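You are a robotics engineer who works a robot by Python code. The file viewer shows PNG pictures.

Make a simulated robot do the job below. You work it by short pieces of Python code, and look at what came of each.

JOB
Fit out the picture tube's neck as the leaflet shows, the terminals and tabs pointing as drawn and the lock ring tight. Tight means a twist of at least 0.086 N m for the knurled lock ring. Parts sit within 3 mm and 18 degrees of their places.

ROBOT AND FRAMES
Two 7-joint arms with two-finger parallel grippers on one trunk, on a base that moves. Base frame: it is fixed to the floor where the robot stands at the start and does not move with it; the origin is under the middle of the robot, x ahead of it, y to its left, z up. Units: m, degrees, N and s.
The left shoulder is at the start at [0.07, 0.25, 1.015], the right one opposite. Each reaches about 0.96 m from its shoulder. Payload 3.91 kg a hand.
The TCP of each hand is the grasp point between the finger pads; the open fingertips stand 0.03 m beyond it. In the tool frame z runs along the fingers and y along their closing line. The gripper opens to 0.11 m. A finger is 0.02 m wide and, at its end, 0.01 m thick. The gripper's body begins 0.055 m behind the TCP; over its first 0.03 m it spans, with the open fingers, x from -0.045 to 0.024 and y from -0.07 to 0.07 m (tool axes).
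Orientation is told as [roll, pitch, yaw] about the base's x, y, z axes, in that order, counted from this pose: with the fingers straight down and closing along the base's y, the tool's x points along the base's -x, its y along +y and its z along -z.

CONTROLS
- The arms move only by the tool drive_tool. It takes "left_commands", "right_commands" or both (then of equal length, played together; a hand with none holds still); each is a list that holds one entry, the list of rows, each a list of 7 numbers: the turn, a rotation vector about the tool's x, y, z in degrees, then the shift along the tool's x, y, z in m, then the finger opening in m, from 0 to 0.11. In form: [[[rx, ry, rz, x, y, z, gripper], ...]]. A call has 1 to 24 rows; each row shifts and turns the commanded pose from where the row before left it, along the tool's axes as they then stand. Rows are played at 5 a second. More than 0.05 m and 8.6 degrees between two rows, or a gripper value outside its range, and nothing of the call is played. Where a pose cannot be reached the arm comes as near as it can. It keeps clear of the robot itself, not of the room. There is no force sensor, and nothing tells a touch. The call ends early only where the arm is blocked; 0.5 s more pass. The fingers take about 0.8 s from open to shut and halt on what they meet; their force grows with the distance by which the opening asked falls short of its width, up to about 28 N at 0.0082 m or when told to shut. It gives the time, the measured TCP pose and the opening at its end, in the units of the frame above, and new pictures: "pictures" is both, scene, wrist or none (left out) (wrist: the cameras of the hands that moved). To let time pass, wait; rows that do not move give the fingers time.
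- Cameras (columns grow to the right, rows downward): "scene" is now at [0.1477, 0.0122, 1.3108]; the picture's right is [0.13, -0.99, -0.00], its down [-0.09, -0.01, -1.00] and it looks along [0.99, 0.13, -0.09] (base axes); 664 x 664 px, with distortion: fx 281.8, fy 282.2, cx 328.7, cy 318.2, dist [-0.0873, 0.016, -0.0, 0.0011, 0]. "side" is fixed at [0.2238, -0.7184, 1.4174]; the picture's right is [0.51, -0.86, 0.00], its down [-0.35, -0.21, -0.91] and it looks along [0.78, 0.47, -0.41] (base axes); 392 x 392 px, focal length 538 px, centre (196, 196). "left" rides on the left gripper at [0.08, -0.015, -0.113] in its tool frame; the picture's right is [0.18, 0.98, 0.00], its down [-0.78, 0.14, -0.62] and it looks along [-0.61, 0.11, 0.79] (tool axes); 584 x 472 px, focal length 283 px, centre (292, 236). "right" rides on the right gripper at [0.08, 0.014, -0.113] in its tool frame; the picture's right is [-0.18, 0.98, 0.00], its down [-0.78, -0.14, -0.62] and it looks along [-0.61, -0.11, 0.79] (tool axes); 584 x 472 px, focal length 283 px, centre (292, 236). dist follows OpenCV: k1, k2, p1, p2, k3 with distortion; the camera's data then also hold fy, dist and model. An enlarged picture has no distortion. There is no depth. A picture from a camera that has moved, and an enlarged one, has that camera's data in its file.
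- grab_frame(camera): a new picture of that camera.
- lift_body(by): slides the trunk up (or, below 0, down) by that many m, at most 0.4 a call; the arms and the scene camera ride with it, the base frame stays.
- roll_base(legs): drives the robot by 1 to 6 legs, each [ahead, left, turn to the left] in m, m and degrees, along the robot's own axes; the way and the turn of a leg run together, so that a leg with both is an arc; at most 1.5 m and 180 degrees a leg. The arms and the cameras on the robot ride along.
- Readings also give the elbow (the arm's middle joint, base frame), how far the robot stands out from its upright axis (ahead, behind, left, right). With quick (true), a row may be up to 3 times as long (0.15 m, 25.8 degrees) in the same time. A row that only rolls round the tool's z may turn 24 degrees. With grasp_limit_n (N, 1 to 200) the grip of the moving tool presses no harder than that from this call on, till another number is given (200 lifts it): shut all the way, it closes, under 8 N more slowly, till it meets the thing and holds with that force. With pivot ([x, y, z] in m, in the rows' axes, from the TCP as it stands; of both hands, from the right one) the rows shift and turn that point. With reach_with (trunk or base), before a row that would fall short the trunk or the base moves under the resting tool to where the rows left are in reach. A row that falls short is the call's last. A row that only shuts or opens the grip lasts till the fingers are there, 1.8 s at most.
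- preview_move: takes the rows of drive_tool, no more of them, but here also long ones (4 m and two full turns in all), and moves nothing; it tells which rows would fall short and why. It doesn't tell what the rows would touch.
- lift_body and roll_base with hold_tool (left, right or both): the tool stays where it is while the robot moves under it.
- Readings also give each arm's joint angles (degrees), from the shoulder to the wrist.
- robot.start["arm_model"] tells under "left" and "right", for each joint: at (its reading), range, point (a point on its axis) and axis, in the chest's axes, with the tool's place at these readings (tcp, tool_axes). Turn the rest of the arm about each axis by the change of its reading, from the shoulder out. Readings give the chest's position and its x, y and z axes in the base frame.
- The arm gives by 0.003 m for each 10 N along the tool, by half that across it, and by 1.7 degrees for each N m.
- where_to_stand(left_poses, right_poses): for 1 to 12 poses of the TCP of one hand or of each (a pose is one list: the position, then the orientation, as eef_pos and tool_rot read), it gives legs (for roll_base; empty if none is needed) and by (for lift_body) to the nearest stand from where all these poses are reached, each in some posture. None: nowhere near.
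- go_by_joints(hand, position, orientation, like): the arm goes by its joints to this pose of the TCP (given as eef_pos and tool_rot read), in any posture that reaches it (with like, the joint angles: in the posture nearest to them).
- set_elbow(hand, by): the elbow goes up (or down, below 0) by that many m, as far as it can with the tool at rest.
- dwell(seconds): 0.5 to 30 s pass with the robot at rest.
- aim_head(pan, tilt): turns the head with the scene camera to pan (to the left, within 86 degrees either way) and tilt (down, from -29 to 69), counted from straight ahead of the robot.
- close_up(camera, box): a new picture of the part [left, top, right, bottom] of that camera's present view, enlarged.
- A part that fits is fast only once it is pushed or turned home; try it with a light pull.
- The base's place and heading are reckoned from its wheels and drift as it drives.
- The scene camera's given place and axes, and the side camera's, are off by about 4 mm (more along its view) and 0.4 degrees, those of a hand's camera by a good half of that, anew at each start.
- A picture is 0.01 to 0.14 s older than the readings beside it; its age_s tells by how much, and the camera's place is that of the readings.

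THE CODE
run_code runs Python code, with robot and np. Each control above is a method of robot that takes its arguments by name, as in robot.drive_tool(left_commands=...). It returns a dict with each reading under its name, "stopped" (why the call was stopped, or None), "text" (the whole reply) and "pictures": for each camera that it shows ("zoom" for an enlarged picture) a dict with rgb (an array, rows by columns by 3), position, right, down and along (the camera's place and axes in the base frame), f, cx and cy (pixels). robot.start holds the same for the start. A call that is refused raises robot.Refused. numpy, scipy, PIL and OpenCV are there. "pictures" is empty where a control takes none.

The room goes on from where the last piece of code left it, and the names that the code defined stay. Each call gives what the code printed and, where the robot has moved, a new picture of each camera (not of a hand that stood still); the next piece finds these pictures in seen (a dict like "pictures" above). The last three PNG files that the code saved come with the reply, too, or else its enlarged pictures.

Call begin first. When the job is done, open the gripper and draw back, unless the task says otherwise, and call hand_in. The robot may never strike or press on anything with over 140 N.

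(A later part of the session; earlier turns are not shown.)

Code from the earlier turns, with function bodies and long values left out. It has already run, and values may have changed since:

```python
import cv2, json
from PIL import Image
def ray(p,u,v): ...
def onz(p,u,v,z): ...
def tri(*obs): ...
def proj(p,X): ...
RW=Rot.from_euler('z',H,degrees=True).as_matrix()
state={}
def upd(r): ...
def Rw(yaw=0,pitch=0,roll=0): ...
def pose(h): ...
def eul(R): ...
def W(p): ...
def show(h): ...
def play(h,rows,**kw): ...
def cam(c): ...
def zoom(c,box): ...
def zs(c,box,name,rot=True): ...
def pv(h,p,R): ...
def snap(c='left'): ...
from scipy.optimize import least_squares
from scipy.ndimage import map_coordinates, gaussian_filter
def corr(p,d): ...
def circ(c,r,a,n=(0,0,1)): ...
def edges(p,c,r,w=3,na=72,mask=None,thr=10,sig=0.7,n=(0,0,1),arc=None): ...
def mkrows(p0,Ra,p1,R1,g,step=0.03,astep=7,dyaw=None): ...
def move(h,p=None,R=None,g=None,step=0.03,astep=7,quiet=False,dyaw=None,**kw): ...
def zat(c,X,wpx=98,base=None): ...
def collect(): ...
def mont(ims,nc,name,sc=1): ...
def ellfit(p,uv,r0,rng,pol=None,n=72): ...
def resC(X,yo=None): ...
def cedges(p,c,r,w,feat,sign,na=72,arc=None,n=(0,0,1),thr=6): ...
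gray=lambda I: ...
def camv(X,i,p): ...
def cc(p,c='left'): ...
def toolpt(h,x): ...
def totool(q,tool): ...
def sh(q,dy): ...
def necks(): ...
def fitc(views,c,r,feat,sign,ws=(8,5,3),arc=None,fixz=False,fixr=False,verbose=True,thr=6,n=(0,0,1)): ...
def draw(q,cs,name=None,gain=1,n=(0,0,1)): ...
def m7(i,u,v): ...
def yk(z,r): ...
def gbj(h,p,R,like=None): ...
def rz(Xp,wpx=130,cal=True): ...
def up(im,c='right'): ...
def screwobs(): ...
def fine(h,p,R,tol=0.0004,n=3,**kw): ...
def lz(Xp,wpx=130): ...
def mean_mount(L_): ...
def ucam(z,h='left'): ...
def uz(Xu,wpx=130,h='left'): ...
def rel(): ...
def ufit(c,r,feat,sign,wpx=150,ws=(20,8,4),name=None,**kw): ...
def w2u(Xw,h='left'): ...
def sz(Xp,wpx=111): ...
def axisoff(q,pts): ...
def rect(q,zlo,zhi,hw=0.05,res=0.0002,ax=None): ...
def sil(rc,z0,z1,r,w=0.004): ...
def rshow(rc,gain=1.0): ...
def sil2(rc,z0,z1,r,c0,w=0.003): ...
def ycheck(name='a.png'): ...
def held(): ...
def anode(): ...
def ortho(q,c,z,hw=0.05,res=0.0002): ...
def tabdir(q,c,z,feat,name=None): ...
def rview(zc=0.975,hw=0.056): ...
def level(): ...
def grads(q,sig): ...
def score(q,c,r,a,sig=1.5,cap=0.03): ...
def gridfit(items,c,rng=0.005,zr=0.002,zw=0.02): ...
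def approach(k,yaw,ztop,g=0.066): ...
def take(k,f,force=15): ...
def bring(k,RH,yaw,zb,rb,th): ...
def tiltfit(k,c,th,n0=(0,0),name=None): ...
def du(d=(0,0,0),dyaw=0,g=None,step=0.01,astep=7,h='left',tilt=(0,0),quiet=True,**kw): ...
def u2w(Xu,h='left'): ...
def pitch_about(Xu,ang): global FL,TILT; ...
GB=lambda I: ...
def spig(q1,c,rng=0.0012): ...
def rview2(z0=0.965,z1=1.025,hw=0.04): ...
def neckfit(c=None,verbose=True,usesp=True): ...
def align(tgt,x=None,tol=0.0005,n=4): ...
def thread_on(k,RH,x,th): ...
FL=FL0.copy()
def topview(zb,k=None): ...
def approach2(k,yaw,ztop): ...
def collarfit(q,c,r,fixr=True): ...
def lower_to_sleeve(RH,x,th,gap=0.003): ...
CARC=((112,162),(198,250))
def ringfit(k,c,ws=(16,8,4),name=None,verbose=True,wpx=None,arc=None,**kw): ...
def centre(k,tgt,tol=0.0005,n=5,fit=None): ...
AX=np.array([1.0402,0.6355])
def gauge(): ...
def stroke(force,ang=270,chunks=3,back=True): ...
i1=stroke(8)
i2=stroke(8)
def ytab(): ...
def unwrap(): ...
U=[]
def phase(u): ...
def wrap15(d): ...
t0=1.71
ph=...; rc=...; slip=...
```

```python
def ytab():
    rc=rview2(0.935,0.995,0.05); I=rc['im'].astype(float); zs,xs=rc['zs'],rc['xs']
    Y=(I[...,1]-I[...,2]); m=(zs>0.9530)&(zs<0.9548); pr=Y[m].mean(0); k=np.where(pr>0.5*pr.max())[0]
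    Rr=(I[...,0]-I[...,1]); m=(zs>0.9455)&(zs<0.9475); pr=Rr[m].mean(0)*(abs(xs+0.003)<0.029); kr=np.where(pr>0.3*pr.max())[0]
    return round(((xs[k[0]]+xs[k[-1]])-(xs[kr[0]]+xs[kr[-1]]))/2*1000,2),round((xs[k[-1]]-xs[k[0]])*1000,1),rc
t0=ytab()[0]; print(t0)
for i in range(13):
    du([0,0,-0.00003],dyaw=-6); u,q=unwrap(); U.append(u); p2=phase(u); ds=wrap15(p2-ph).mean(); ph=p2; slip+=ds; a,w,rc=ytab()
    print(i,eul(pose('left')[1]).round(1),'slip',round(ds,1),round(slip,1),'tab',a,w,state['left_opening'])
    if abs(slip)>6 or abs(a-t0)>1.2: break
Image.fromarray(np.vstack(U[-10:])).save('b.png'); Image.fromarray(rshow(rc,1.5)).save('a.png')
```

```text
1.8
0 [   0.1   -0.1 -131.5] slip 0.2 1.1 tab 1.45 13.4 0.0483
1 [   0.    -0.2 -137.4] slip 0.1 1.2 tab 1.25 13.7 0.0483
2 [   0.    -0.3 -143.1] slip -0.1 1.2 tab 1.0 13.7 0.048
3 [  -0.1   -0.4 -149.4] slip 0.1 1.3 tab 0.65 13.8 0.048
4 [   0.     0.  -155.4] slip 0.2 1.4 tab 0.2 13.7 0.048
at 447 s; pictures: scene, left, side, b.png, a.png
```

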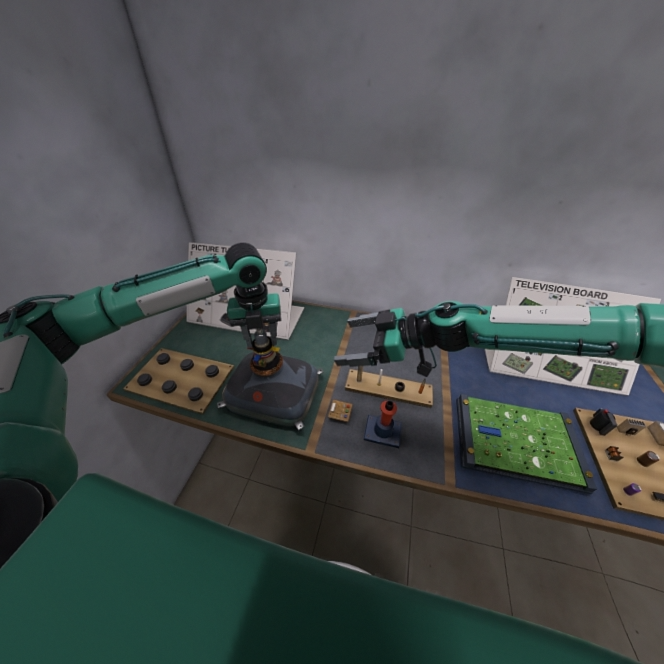

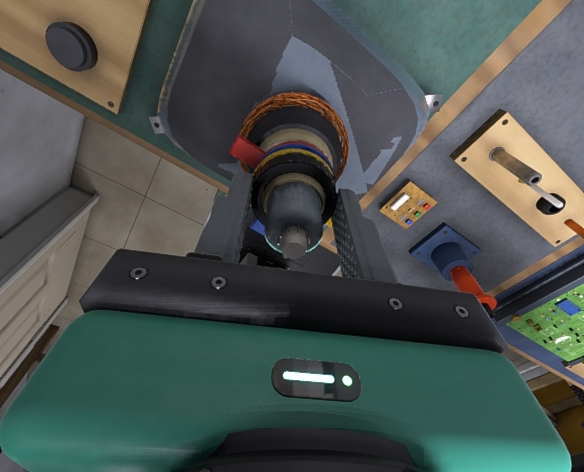

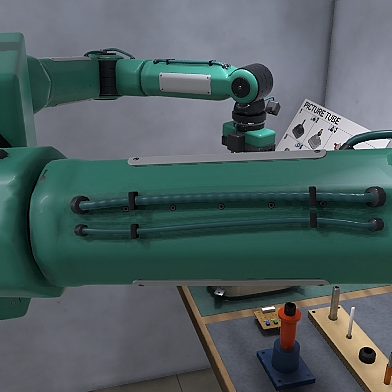

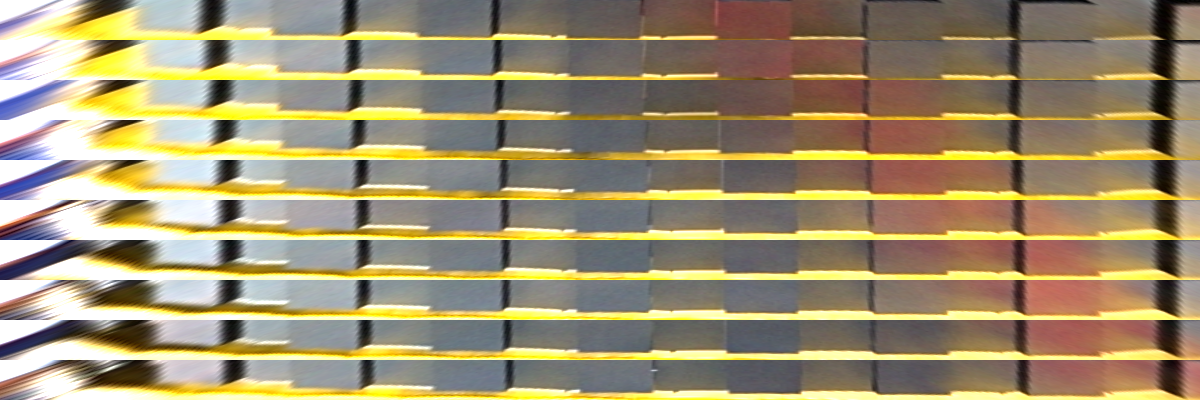

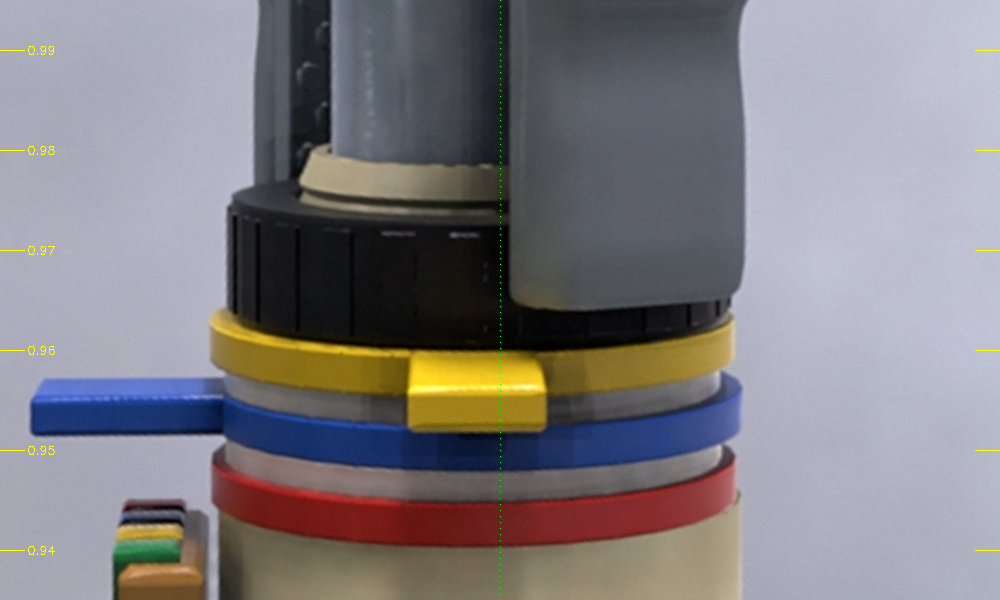

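```python
for i in range(9):
    du([0,0,-0.00003],dyaw=-6); u,q=unwrap(); U.append(u); p2=phase(u); ds=wrap15(p2-ph).mean(); ph=p2; slip+=ds; a,w,rc=ytab()
    print(i,eul(pose('left')[1]).round(1),'slip',round(ds,1),round(slip,1),'tab',a,w,state['left_opening'],state['left_joint angles'][6])
    if abs(slip)>7 or abs(a-t0)>5.5: break
Image.fromarray(np.vstack(U[-10:])).save('b.png'); Image.fromarray(rshow(rc,1.5)).save('a.png')
```

```text
0 [  -0.2   -0.4 -161. ] slip -0.1 1.4 tab -0.3 13.7 0.048 -112.4
1 [  -0.1   -0.4 -167.2] slip 0.0 1.4 tab -0.65 13.7 0.048 -118.6
2 [  -0.2   -0.3 -173.4] slip 0.2 1.6 tab -1.35 13.7 0.048 -124.8
3 [  -0.1   -0.3 -179.1] slip 0.7 2.2 tab -1.8 13.4 0.0484 -130.5
4 [  0.1   0.  174.8] slip 0.5 2.8 tab -2.25 13.3 0.0484 -136.7
5 [  0.4   0.  168.6] slip 0.4 3.1 tab -2.9 13.5 0.0484 -142.9
6 [  0.4  -0.2 163.1] slip 0.4 3.5 tab -3.7 13.3 0.0486 -148.6
7 [  0.2  -0.1 157. ] slip 1.3 4.8 tab -4.2 13.4 0.0491 -154.4
at 451 s; pictures: scene, left, side, b.png, a.png
```

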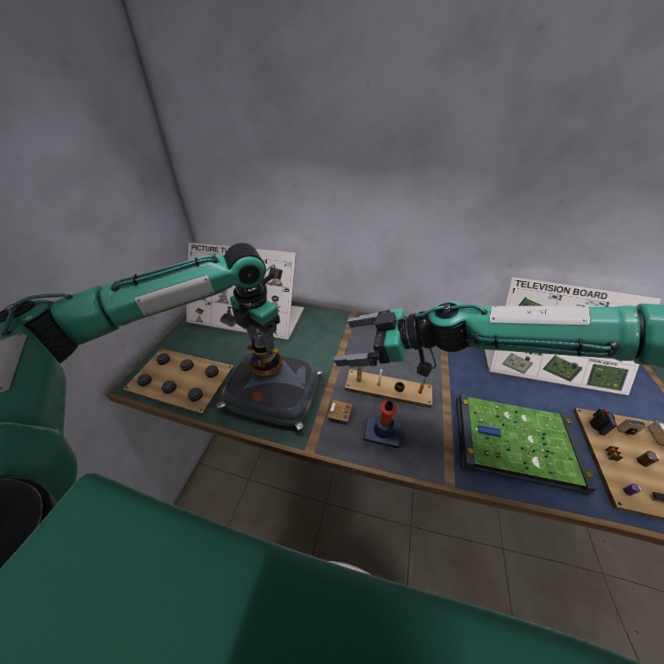

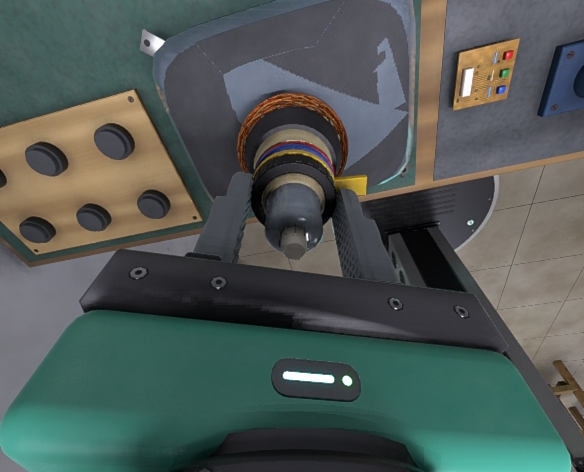

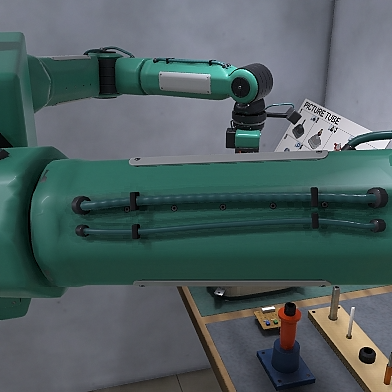

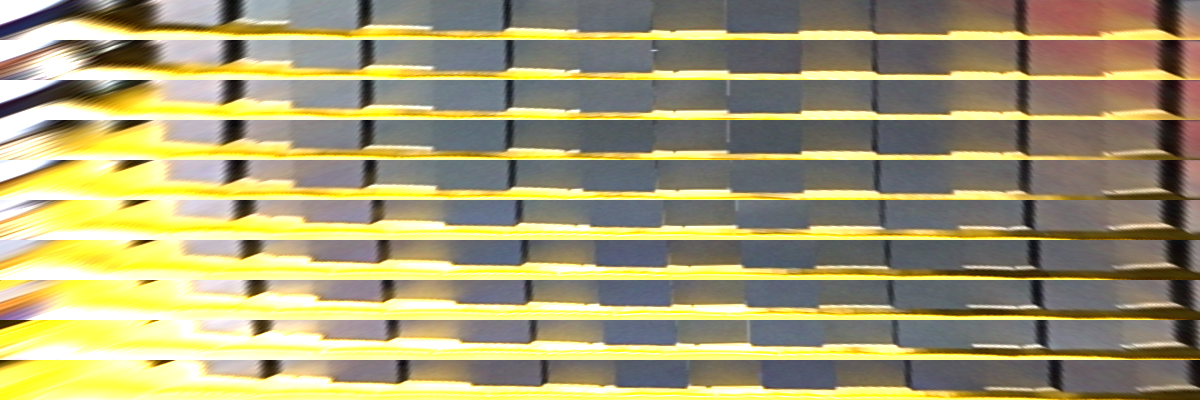

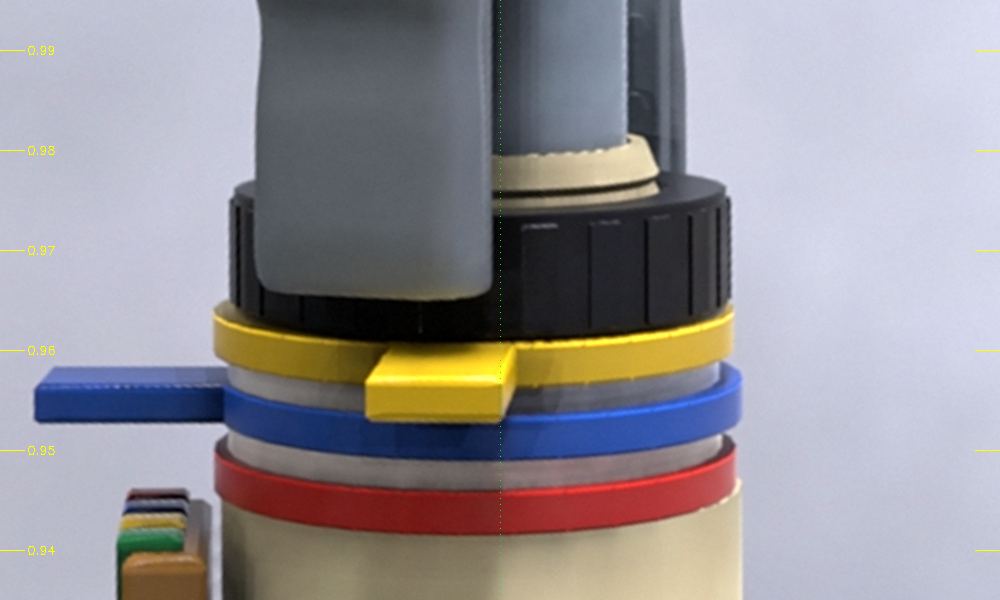

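```python
BX=[[70,20,200,125],[420,15,550,120]]
def yawsnap():
    zs_=[zoom('left',b) for b in BX]; return [ucam(z) for z in zs_],zs_[0]
def dyaw_between(A,B,zplane=0.772):
    p,R=pose('left'); P0=[];P1=[]
    for a,b in zip(A,B):
        g0=cv2.cvtColor(a['rgb'],cv2.COLOR_RGB2GRAY);g1=cv2.cvtColor(b['rgb'],cv2.COLOR_RGB2GRAY)
        pt=cv2.goodFeaturesToTrack(cv2.GaussianBlur(g0,(0,0),1.5),40,0.05,12); p1,st,_=cv2.calcOpticalFlowPyrLK(g0,g1,pt,None,winSize=(31,31),maxLevel=3)
        for u,v,s in zip(pt[:,0],p1[:,0],st[:,0]):
            if s: P0.append(onz(a,*u,zplane-p[2])[:2]);P1.append(onz(b,*v,zplane-p[2])[:2])
    P0,P1=np.array(P0),np.array(P1)
    f=lambda y:((P0+np.c_[-P0[:,1],P0[:,0]]*y[0]+y[1:3]+P0*y[3]-P1)*1000).ravel()
    s=least_squares(f,np.zeros(4),loss='cauchy',f_scale=0.05,x_scale=0.001)
    return round(-np.degrees(s.x[0]),3),(s.x[1:3]*1000).round(2),len(P0),round(float(np.median(abs(s.fun))),3)
def camyaw(z): return round(float(np.degrees(np.arctan2(z['right'][1],z['right'][0]))),3)
upd(robot.dwell(seconds=0.5)); A,za=yawsnap(); print(state['left_tool_rot'],state['left_joint angles'],camyaw(za))
du(g=0.054); upd(robot.dwell(seconds=0.5)); B,zb=yawsnap(); print(state['left_tool_rot'],state['left_joint angles'],camyaw(zb))
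print('hand turned by',dyaw_between(A,B))
mont([A[0],A[1],B[0],B[1]],2,'a.png',0.7)
```

```text
[0.2, -0.1, 112.4] [76.5, 57.2, -76.9, 107.3, 83.6, -93.7, -154.6] -102.946
[0.2, -0.1, 112.4] [77.5, 57.3, -78.1, 107.2, 84.1, -93.2, -154.6] -102.914
hand turned by (np.float64(-0.001), array([-0.88, -0.09]), 66, 0.018)
at 453 s; pictures: scene, left, side, a.png
```

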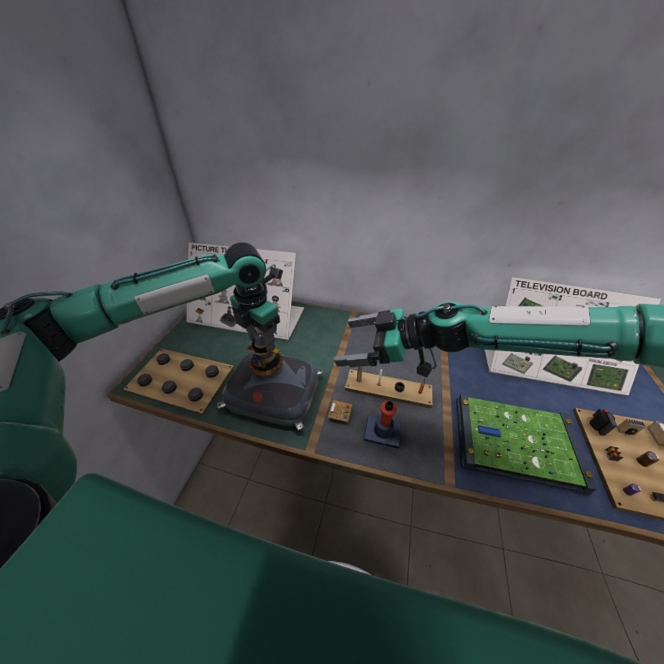

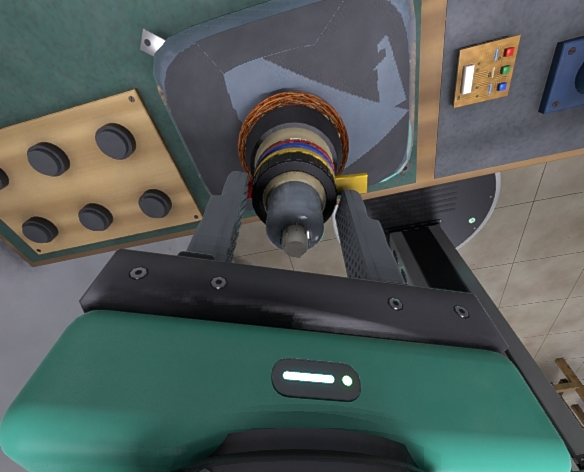

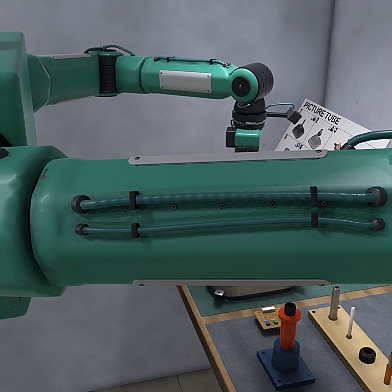

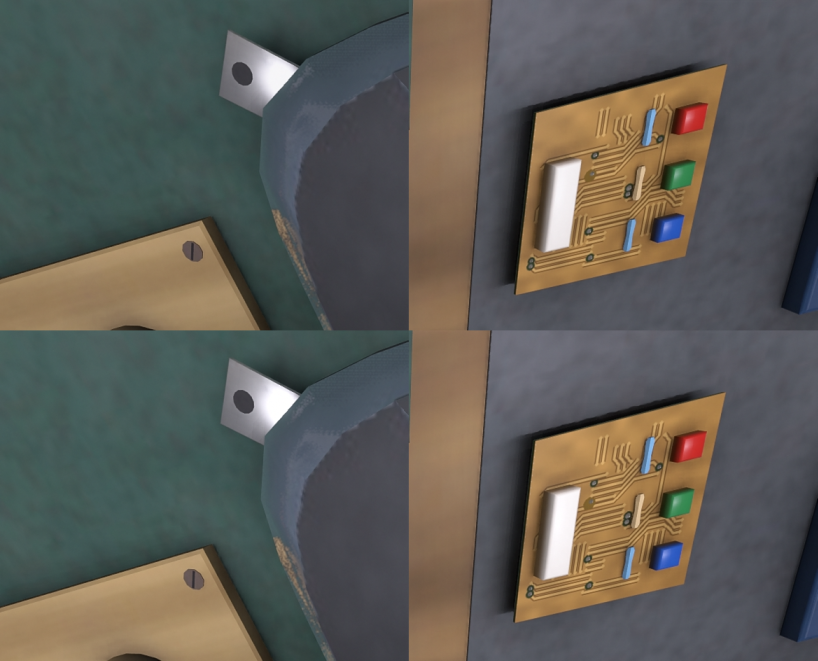

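```python
du(g=0.064); du([0,0,0.085],step=0.015); du(dyaw=203,astep=18); show('left')
def tabs(name='a.png'):
    global CARC
    x,ims=neckfit(); yaw=eul(pose('left')[1])[2]; q=uz(x+[0,0,-0.06],150); out=[]
    for k,z in(('red',0.948),('blue',0.955),('yellow',0.962)):
        im,Xg,Yg=ortho(q,x[:2],x[2]+z-1.0171); I=im.astype(float); r=np.hypot(Xg,Yg); R_,G_,B_=I[...,0],I[...,1],I[...,2]
        m={'red':(R_>1.7*G_)&(B_>0.85*G_)&(R_>60),'blue':(B_>1.6*R_)&(B_>70),'yellow':(G_>0.68*R_)&(R_>G_)&(B_<0.5*G_)&(R_>70)}[k]&(r>0.034)&(r<0.043)
        m=cv2.morphologyEx(m.astype(np.uint8),cv2.MORPH_OPEN,np.ones((9,9),np.uint8)); n,lab,st,_=cv2.connectedComponentsWithStats(m)
        if n>1:
            j=1+np.argmax(st[1:,4]); m=lab==j; print(k,round((np.degrees(np.arctan2(Yg[m].mean(),Xg[m].mean()))+yaw+180)%360-180,1),'area',st[j,4])
            im=im.copy(); im[m&((np.indices(m.shape).sum(0)%8)==0)]=(0,255,0)
        out.append(im)
    mont(out,3,name); return x
CARC=((108,148),(212,252)); x=tabs()
```

```text
left p [1.0402 0.6367 1.0811] rpy [-0.2  0.1 -0. ] open 0.0636 elbow [0.785 0.899 1.203] q [84.5, 56.9, -74.4, 107.0, 90.3, -101.2, 49.2] t 458.9
collar [  0.53  -1.11 -65.1 ] 59 spigot [ -0.07  -1.21 -65.1 ] 0.9 readings [  0.1  -1.  -65.1]
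red 92.1 area 2782
blue 176.8 area 2694
yellow -98.6 area 2509
at 459 s; pictures: scene, left, side, a.png
```

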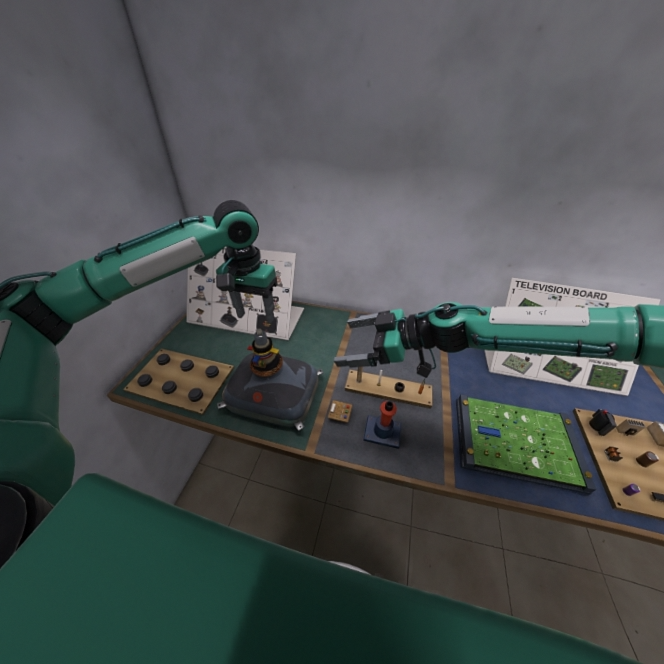

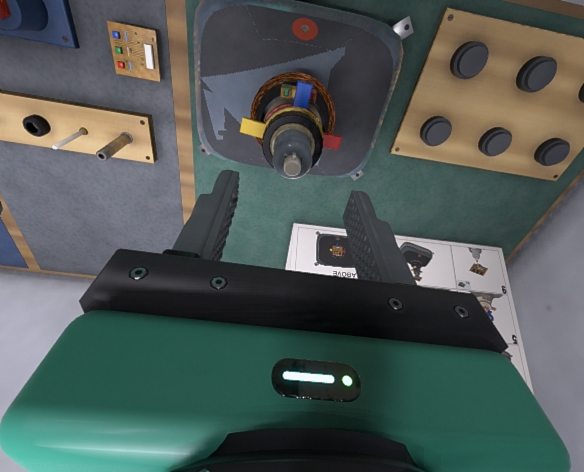

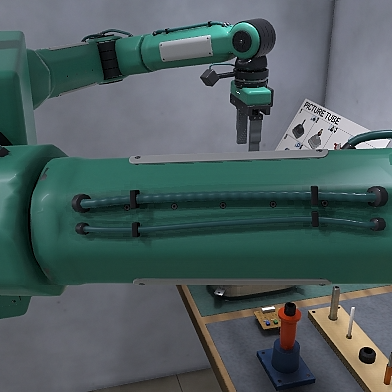

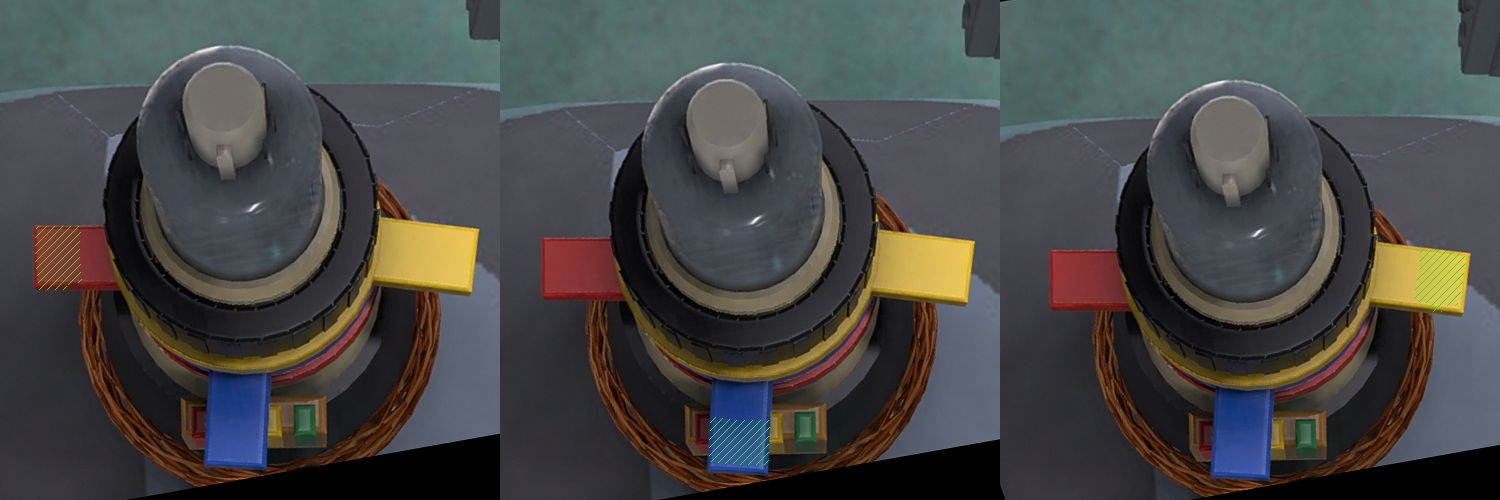

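```python
du(dyaw=90.6,astep=18); CARC=((112,162),(198,250))
x,ims=neckfit(); e=x[:2]-[0.0003,-0.0001]
du([*(e*0.7),0.9985-pose('left')[0][2]],step=0.01); du([0,0,0.9962-pose('left')[0][2]],step=0.002)
x,ims=align(np.array([0.0003,-0.0001]),tol=0.0005,n=4); show('left')
du(g=0.054); du(g=0,grasp_limit_n=5); print('open',state['left_opening'])
u,q=unwrap(); U=[u]; ph=phase(u); slip=0; a,w,rc=ytab(); print(a); im0=rshow(rc,1.5)
for i in range(7):
    du([0,0,0],dyaw=-5); u,q=unwrap(); U.append(u); p2=phase(u); ds=wrap15(p2-ph); ph=p2; slip+=ds.mean(); a,w,rc=ytab()
    print(i,eul(pose('left')[1]).round(1),'slip',ds.round(1),round(slip,1),'tab',a,w,state['left_opening'])
    if slip>11 or a<-8: break
Image.fromarray(np.vstack(U)).save('b.png'); mont([im0,rshow(rc,1.5)],2,'a.png',0.8)
```

```text
collar [  1.29  -0.17 -67.9 ] 51 spigot [  1.19  -0.07 -67.9 ] 0.87 readings [ -0.4  -0.4 -67.9]
collar [-0.25  1.05 19.3 ] 48 spigot [-1.05  0.85 19.3 ] 1.0 readings [-1.6 -0.5 19.3]
collar [ 0.45  0.35 19.1 ] 49 spigot [-0.15  0.25 19.1 ] 1.0 readings [-0.6  0.3 19.1]
left p [1.0405 0.6361 0.9969] rpy [ 0.1  0.  90.3] open 0.0636 elbow [0.779 0.897 1.171] q [76.9, 57.3, -77.5, 107.3, 83.7, -93.3, 138.7] t 463.3
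open 0.0496
-4.25
0 [ 0.1  0.2 85.4] slip [2.6 2. ] 2.3 tab -4.75 13.8 0.0499
1 [-0.   0.2 80.4] slip [5.7 4.8] 7.5 tab -5.2 13.8 0.0499
2 [-0.1 -0.3 75.6] slip [2.8 4.4] 11.1 tab -5.3 13.8 0.0496
at 467 s; pictures: scene, left, side, b.png, a.png
```

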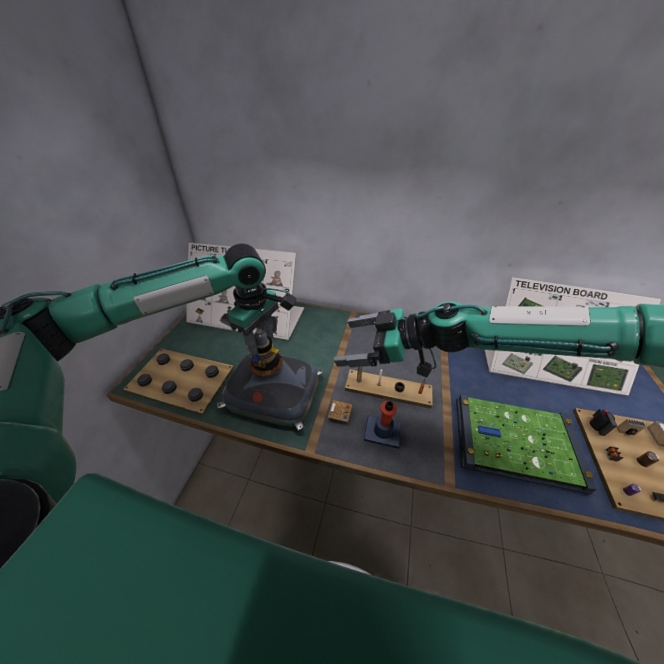

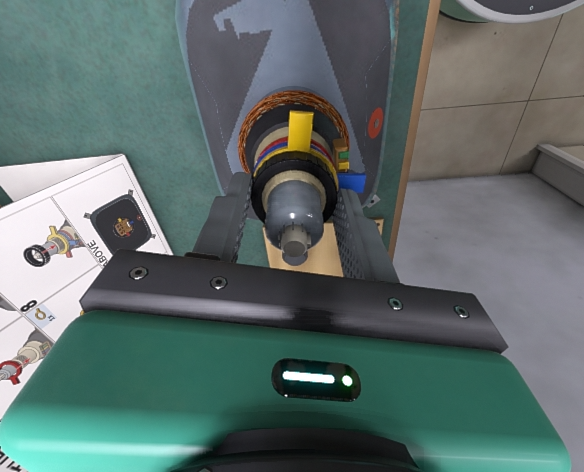

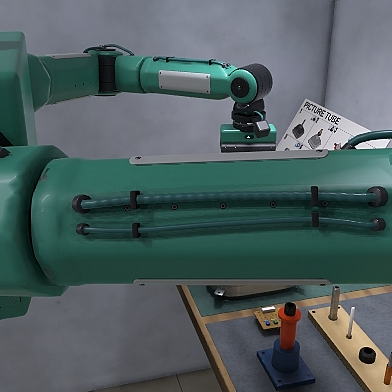

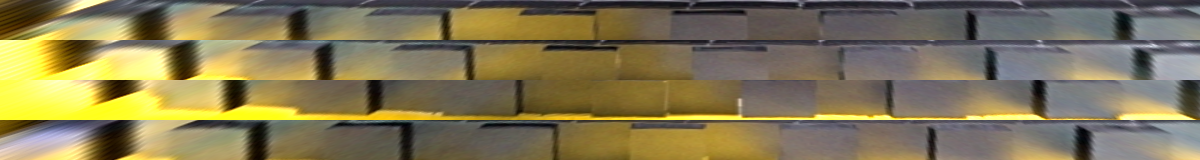

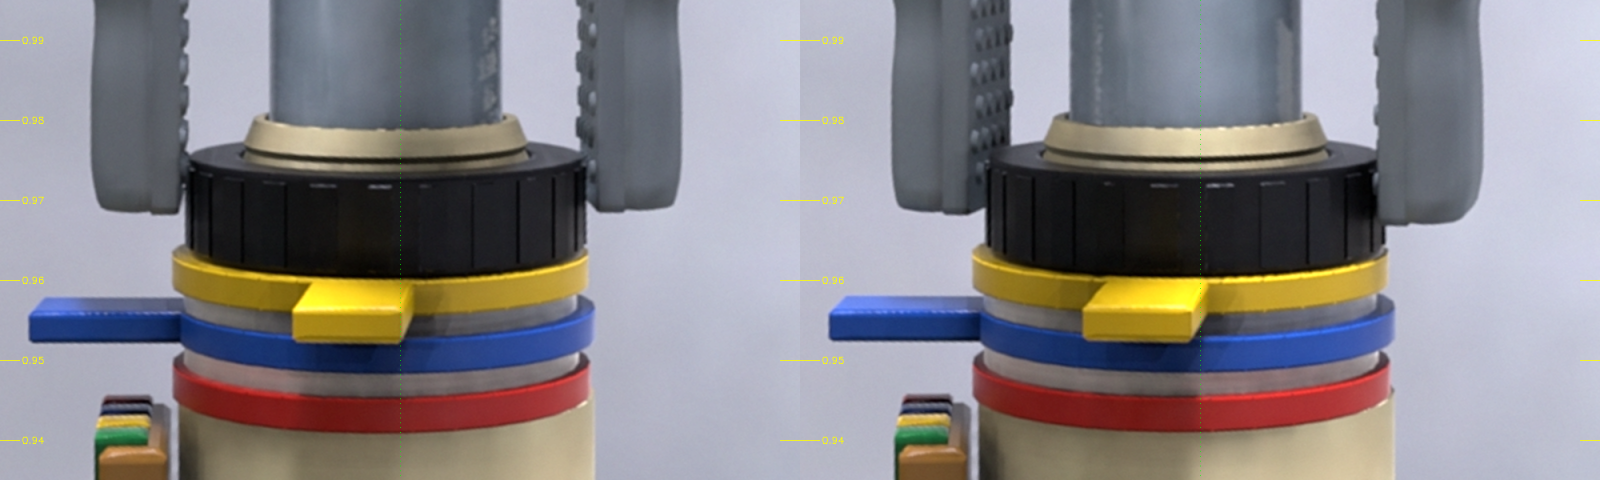

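```python
for i in range(6):
    du([0,0,0],dyaw=-5); u,q=unwrap(); U.append(u); p2=phase(u); ds=wrap15(p2-ph-2.5)+2.5; ph=p2; slip+=ds.mean(); a,w,rc=ytab()
    print(i,eul(pose('left')[1]).round(1),'slip',ds.round(1),round(slip,1),'tab',a,w,state['left_opening'])
    if a<-7.3: break
Image.fromarray(np.vstack(U)).save('b.png'); mont([rshow(rc,1.5)],1,'a.png',0.8)
```

```text
0 [ 0.1  0.2 70.2] slip [4.1 4.8] 15.6 tab -5.55 13.7 0.0485
1 [ 0.   0.  65.6] slip [5.3 4.6] 20.6 tab -5.8 13.8 0.0481
2 [ 0.   0.1 60.4] slip [3.  3.6] 23.9 tab -6.3 14.0 0.0489
3 [-0.1  0.  55.4] slip [2.8 3.5] 27.0 tab -7.1 13.8 0.0495
4 [ 0.   0.3 50.6] slip [4.4 3.8] 31.1 tab -7.7 14.0 0.0497
at 470 s; pictures: scene, left, side, b.png, a.png
```

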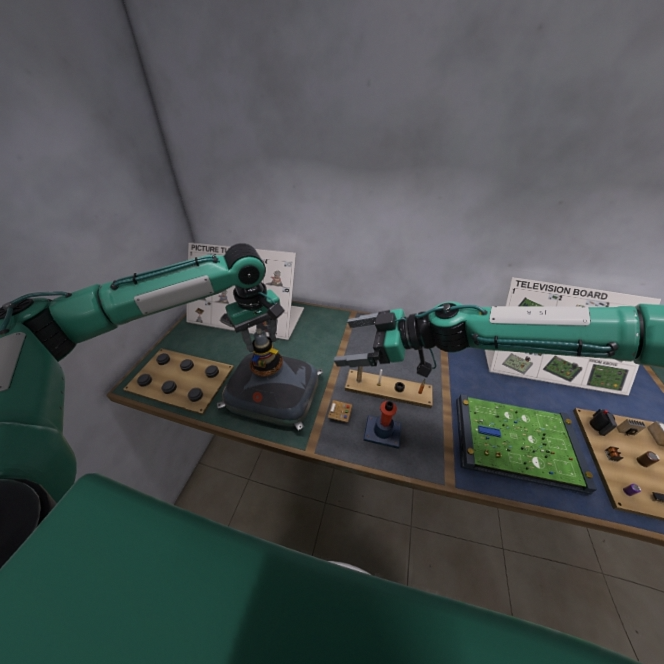

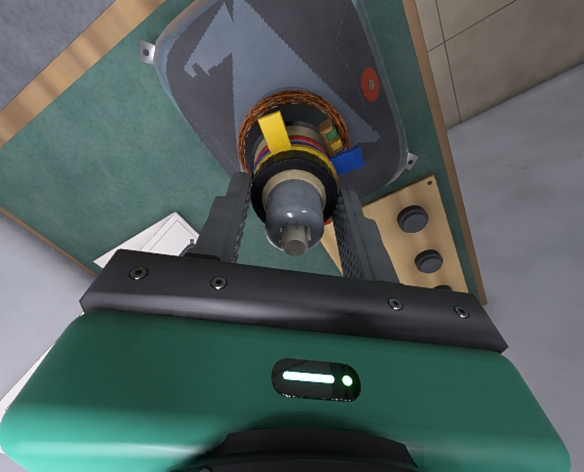

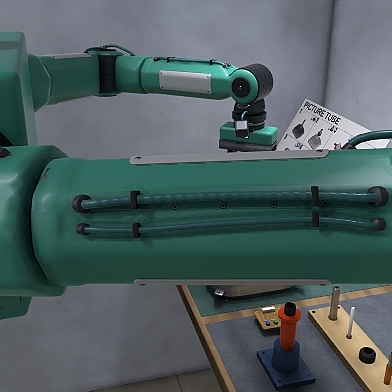

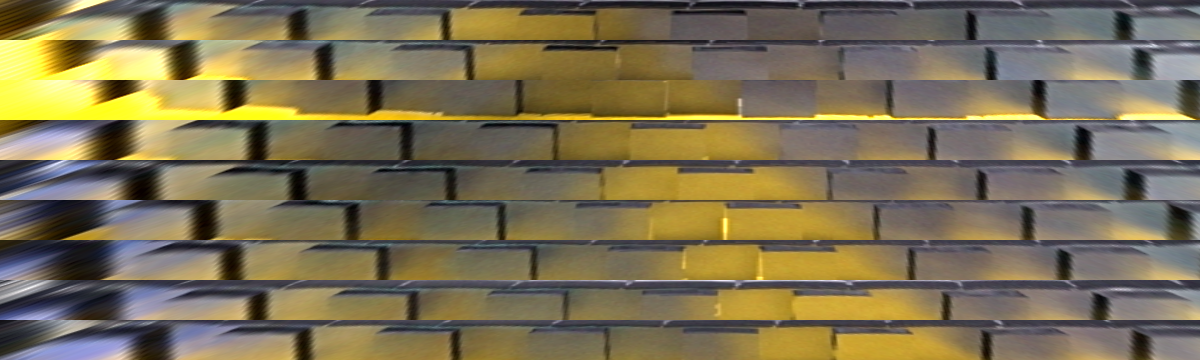

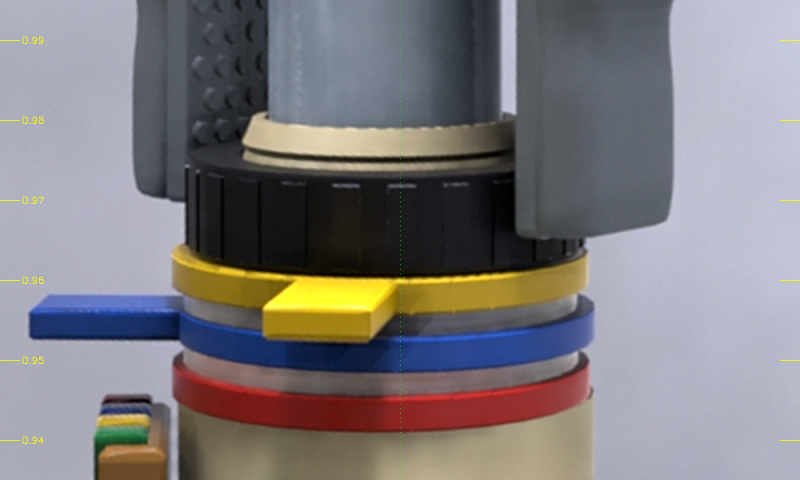

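```python
du(g=0.054); du(g=0.066); du([0,0,0.085],step=0.015); move('left',[*AX,1.082],Rw(0.6))
CARC=((108,148),(212,252)); x=tabs('b.png')
q=uz(x+[0,0,-0.06],130); im=ortho(q,x[:2],x[2]+0.9405-1.0171,0.05,0.0001)[0]; im[:,500]=(0,255,0); im[500]=(0,255,0); Image.fromarray(im).save('a.png'); show('left')
```

```text
left p [1.0402 0.6358 1.081 ] rpy [-0.2 -0.1  0.7] open 0.0654 elbow [0.784 0.897 1.206] q [84.7, 56.9, -74.9, 107.1, 90.1, -100.8, 50.0] t 475.0
collar [  0.27  -0.77 -65.  ] 57 spigot [ -0.13  -0.67 -65.  ] 0.9 readings [ -0.1  -0.1 -65. ]
red 92.1 area 2831
blue 174.4 area 2702
yellow -103.8 area 2758
left p [1.0402 0.6358 1.081 ] rpy [-0.2 -0.1  0.7] open 0.0654 elbow [0.784 0.897 1.206] q [84.7, 56.9, -74.9, 107.1, 90.1, -100.8, 50.0] t 475.0
at 475 s; pictures: scene, left, side, b.png, a.png
```

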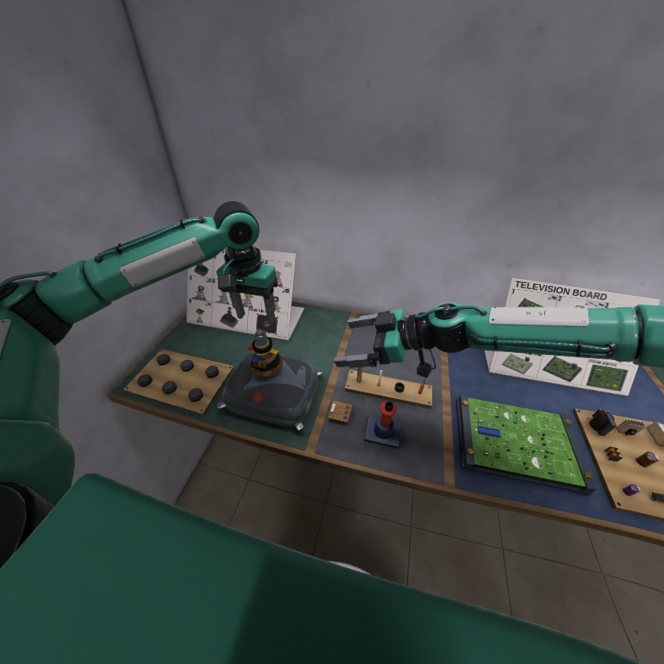

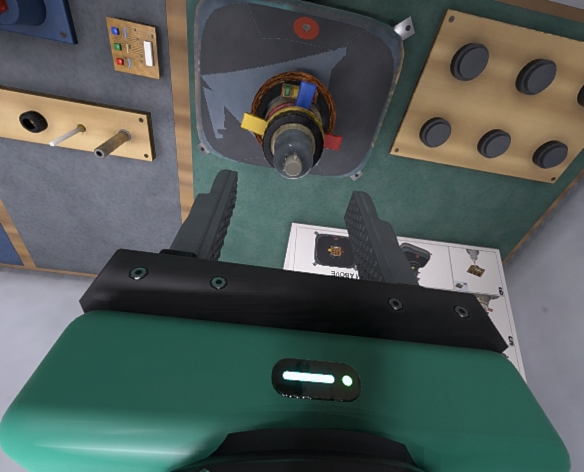

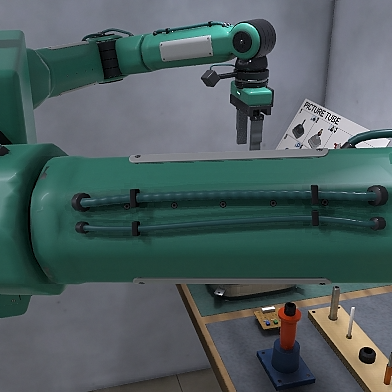

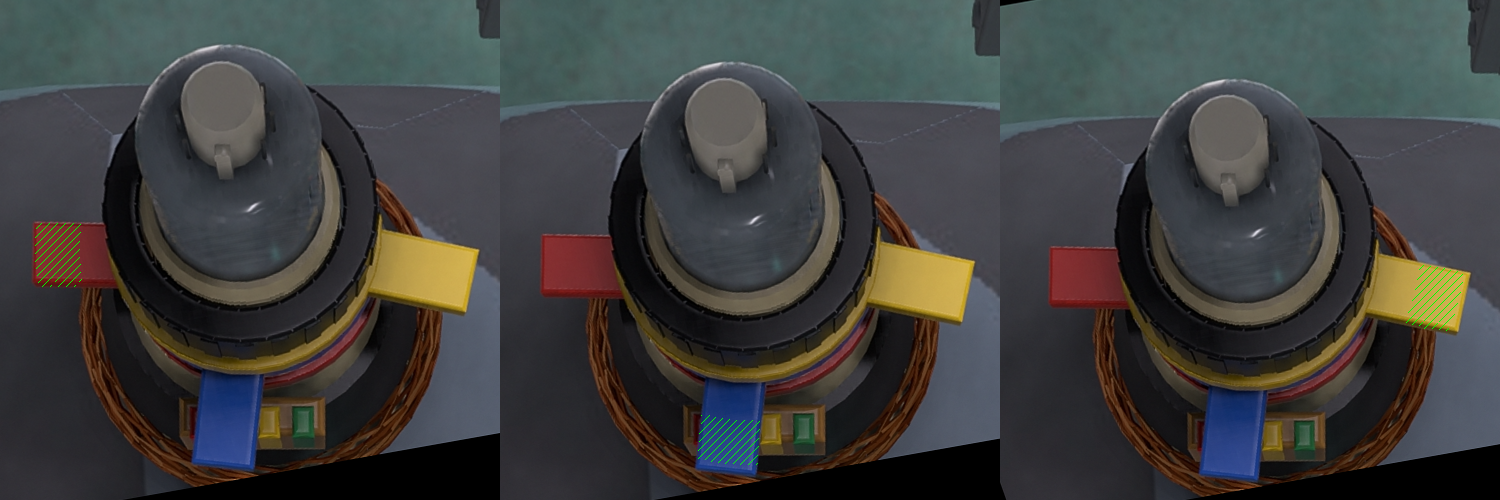

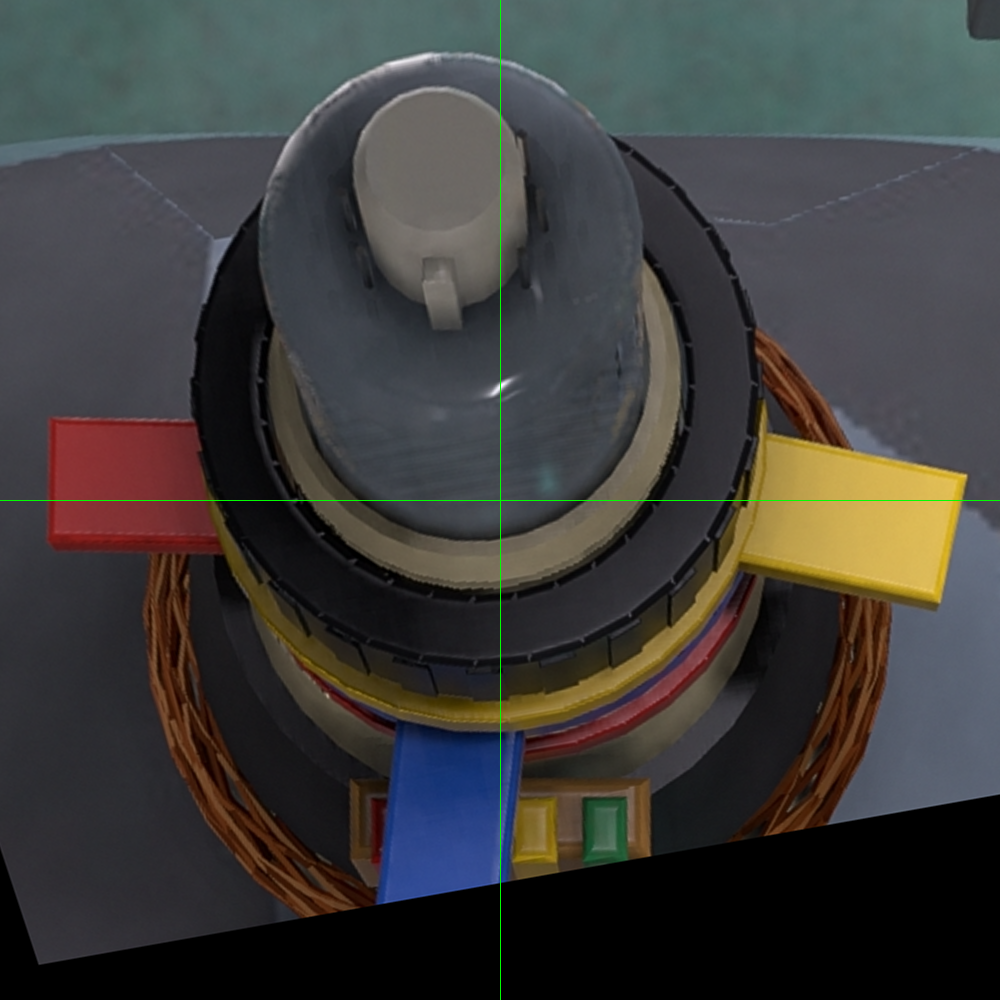

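```python
move('right',[1.02,0.19,1.07],Rw(90,-66))
move('left',[1.03,0.63,1.10],Rw(-90))
move('left',[1.0,0.44,1.08],Rw(-90))
move('left',[1.0,0.43,0.95],Rw(-90))
def wcam(q):
    p,R=pose('left'); o=dict(q); M=R@FL.T; o['position']=p+M@q['position']
    for k in('right','down','along'): o[k]=M@q[k]
    return o
BD=np.array([1.0,0.425,0.78]); BV=[wcam(uz(w2u(BD),150))]; Image.fromarray(BV[0]['rgb']).save('a.png')
```

```text
right p [1.0228 0.1871 1.0685] rpy [  0.2 -66.1  89.7] open 0.1098 elbow [ 0.789 -0.252  1.275] q [105.4, 56.1, -121.0, 110.6, -11.8, 35.1, 89.0] t 477.6
left p [1.0283 0.6319 1.0992] rpy [  0.    0.2 -90.3] open 0.0654 elbow [0.781 0.9   1.208] q [85.1, 57.2, -73.2, 108.9, 91.2, -102.9, -39.3] t 481.4
left p [1.0012 0.4374 1.0799] rpy [  0.1  -0.1 -89.8] open 0.0654 elbow [0.892 0.783 1.193] q [85.3, 34.3, -75.5, 111.4, 90.4, -102.4, -13.4] t 483.4
left p [1.0017 0.4309 0.951 ] rpy [ -0.1   0.1 -90.3] open 0.0654 elbow [0.882 0.781 1.128] q [74.4, 34.2, -82.7, 110.3, 77.3, -93.0, -15.6] t 484.8
at 485 s; pictures: scene, right, left, side, a.png
```

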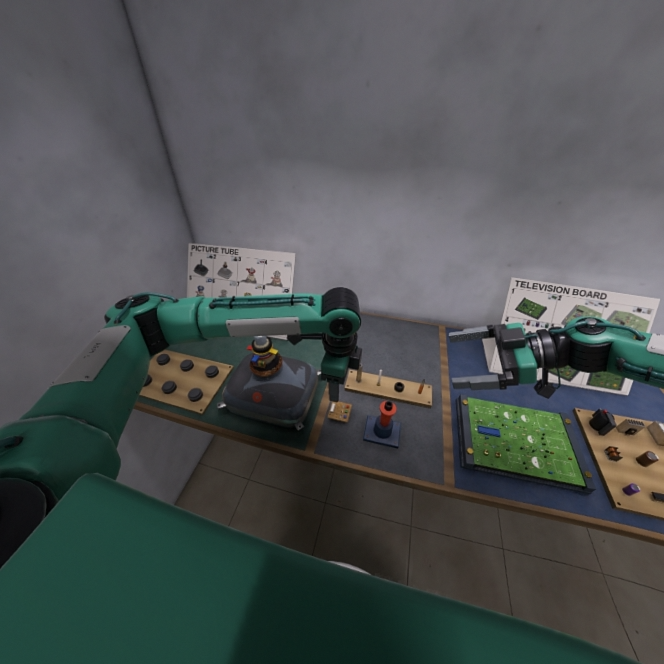

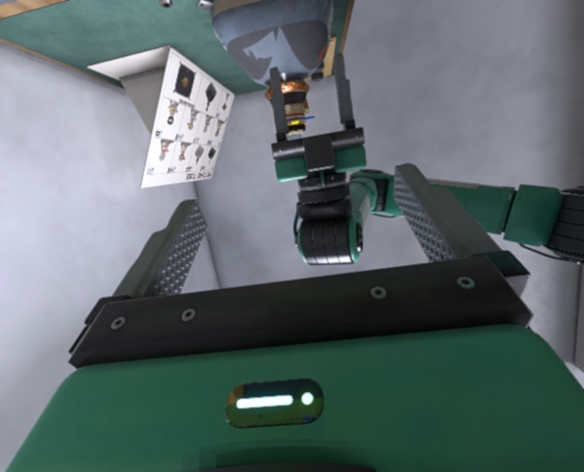

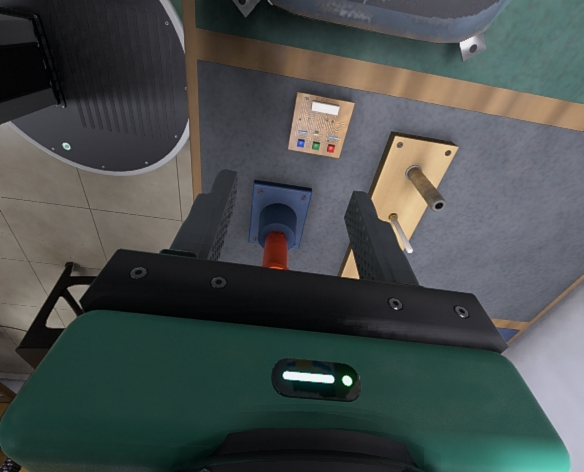

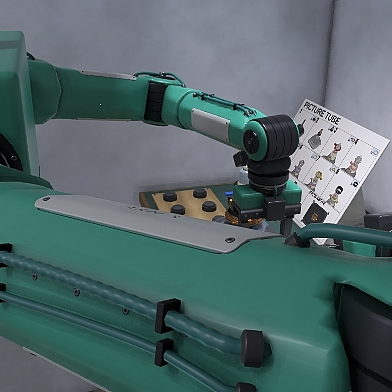

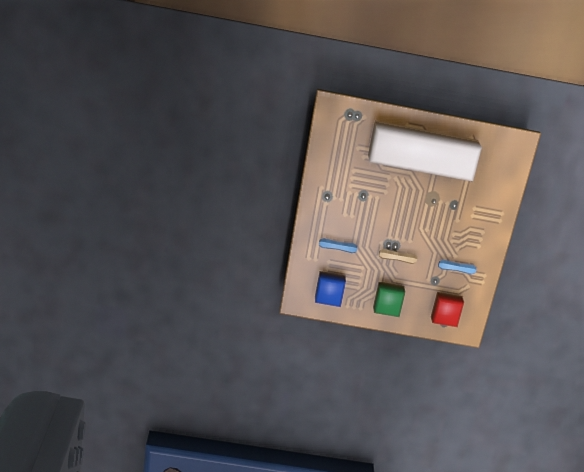

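```python
def clear():
    p,R=pose('left'); w=p-R[:,2]*0.19; e=RW.T@np.array(state['left_elbow']); best=9
    for z in(0.9,0.96,1.02):
        n=np.array([*AX,z]); t=np.clip(np.dot(n-e,w-e)/np.dot(w-e,w-e),0,1); best=min(best,np.linalg.norm(e+t*(w-e)-n))
    return round(best,3)
print(clear())
upd(robot.set_elbow(hand='left',by=0.12)); show('left'); print(clear())
BD=onz(BV[0],404,220,0.78); print(BD)
move('left',[BD[0],BD[1],0.95],Rw(0)); print(clear()); BV.append(wcam(uz(w2u(BD),130)))
move('left',[BD[0]-0.06,BD[1],0.93],Rw(0)); print(clear()); BV.append(wcam(uz(w2u(BD),130)))
mont(BV[1:],2,'a.png')
```

```text
0.154
left p [1.0016 0.4309 0.9512] rpy [ -0.1   0.1 -90.3] open 0.0654 elbow [0.899 0.772 1.251] q [96.5, 32.2, -109.5, 110.4, 89.5, -73.2, -13.3] t 486.2
0.195
[1.0274 0.4337 0.78  ]
left p [1.0252 0.4353 0.9502] rpy [-0.1 -0.   0.5] open 0.0654 elbow [0.9   0.769 1.247] q [96.3, 31.8, -109.1, 106.5, 90.6, -73.1, 73.7] t 489.3
0.187
left p [0.9675 0.434  0.9294] rpy [-0.1  0.1  0. ] open 0.0654 elbow [0.894 0.78  1.242] q [95.6, 33.5, -111.6, 115.8, 85.9, -71.1, 81.6] t 490.4
0.19
at 490 s; pictures: scene, left, side, a.png
```

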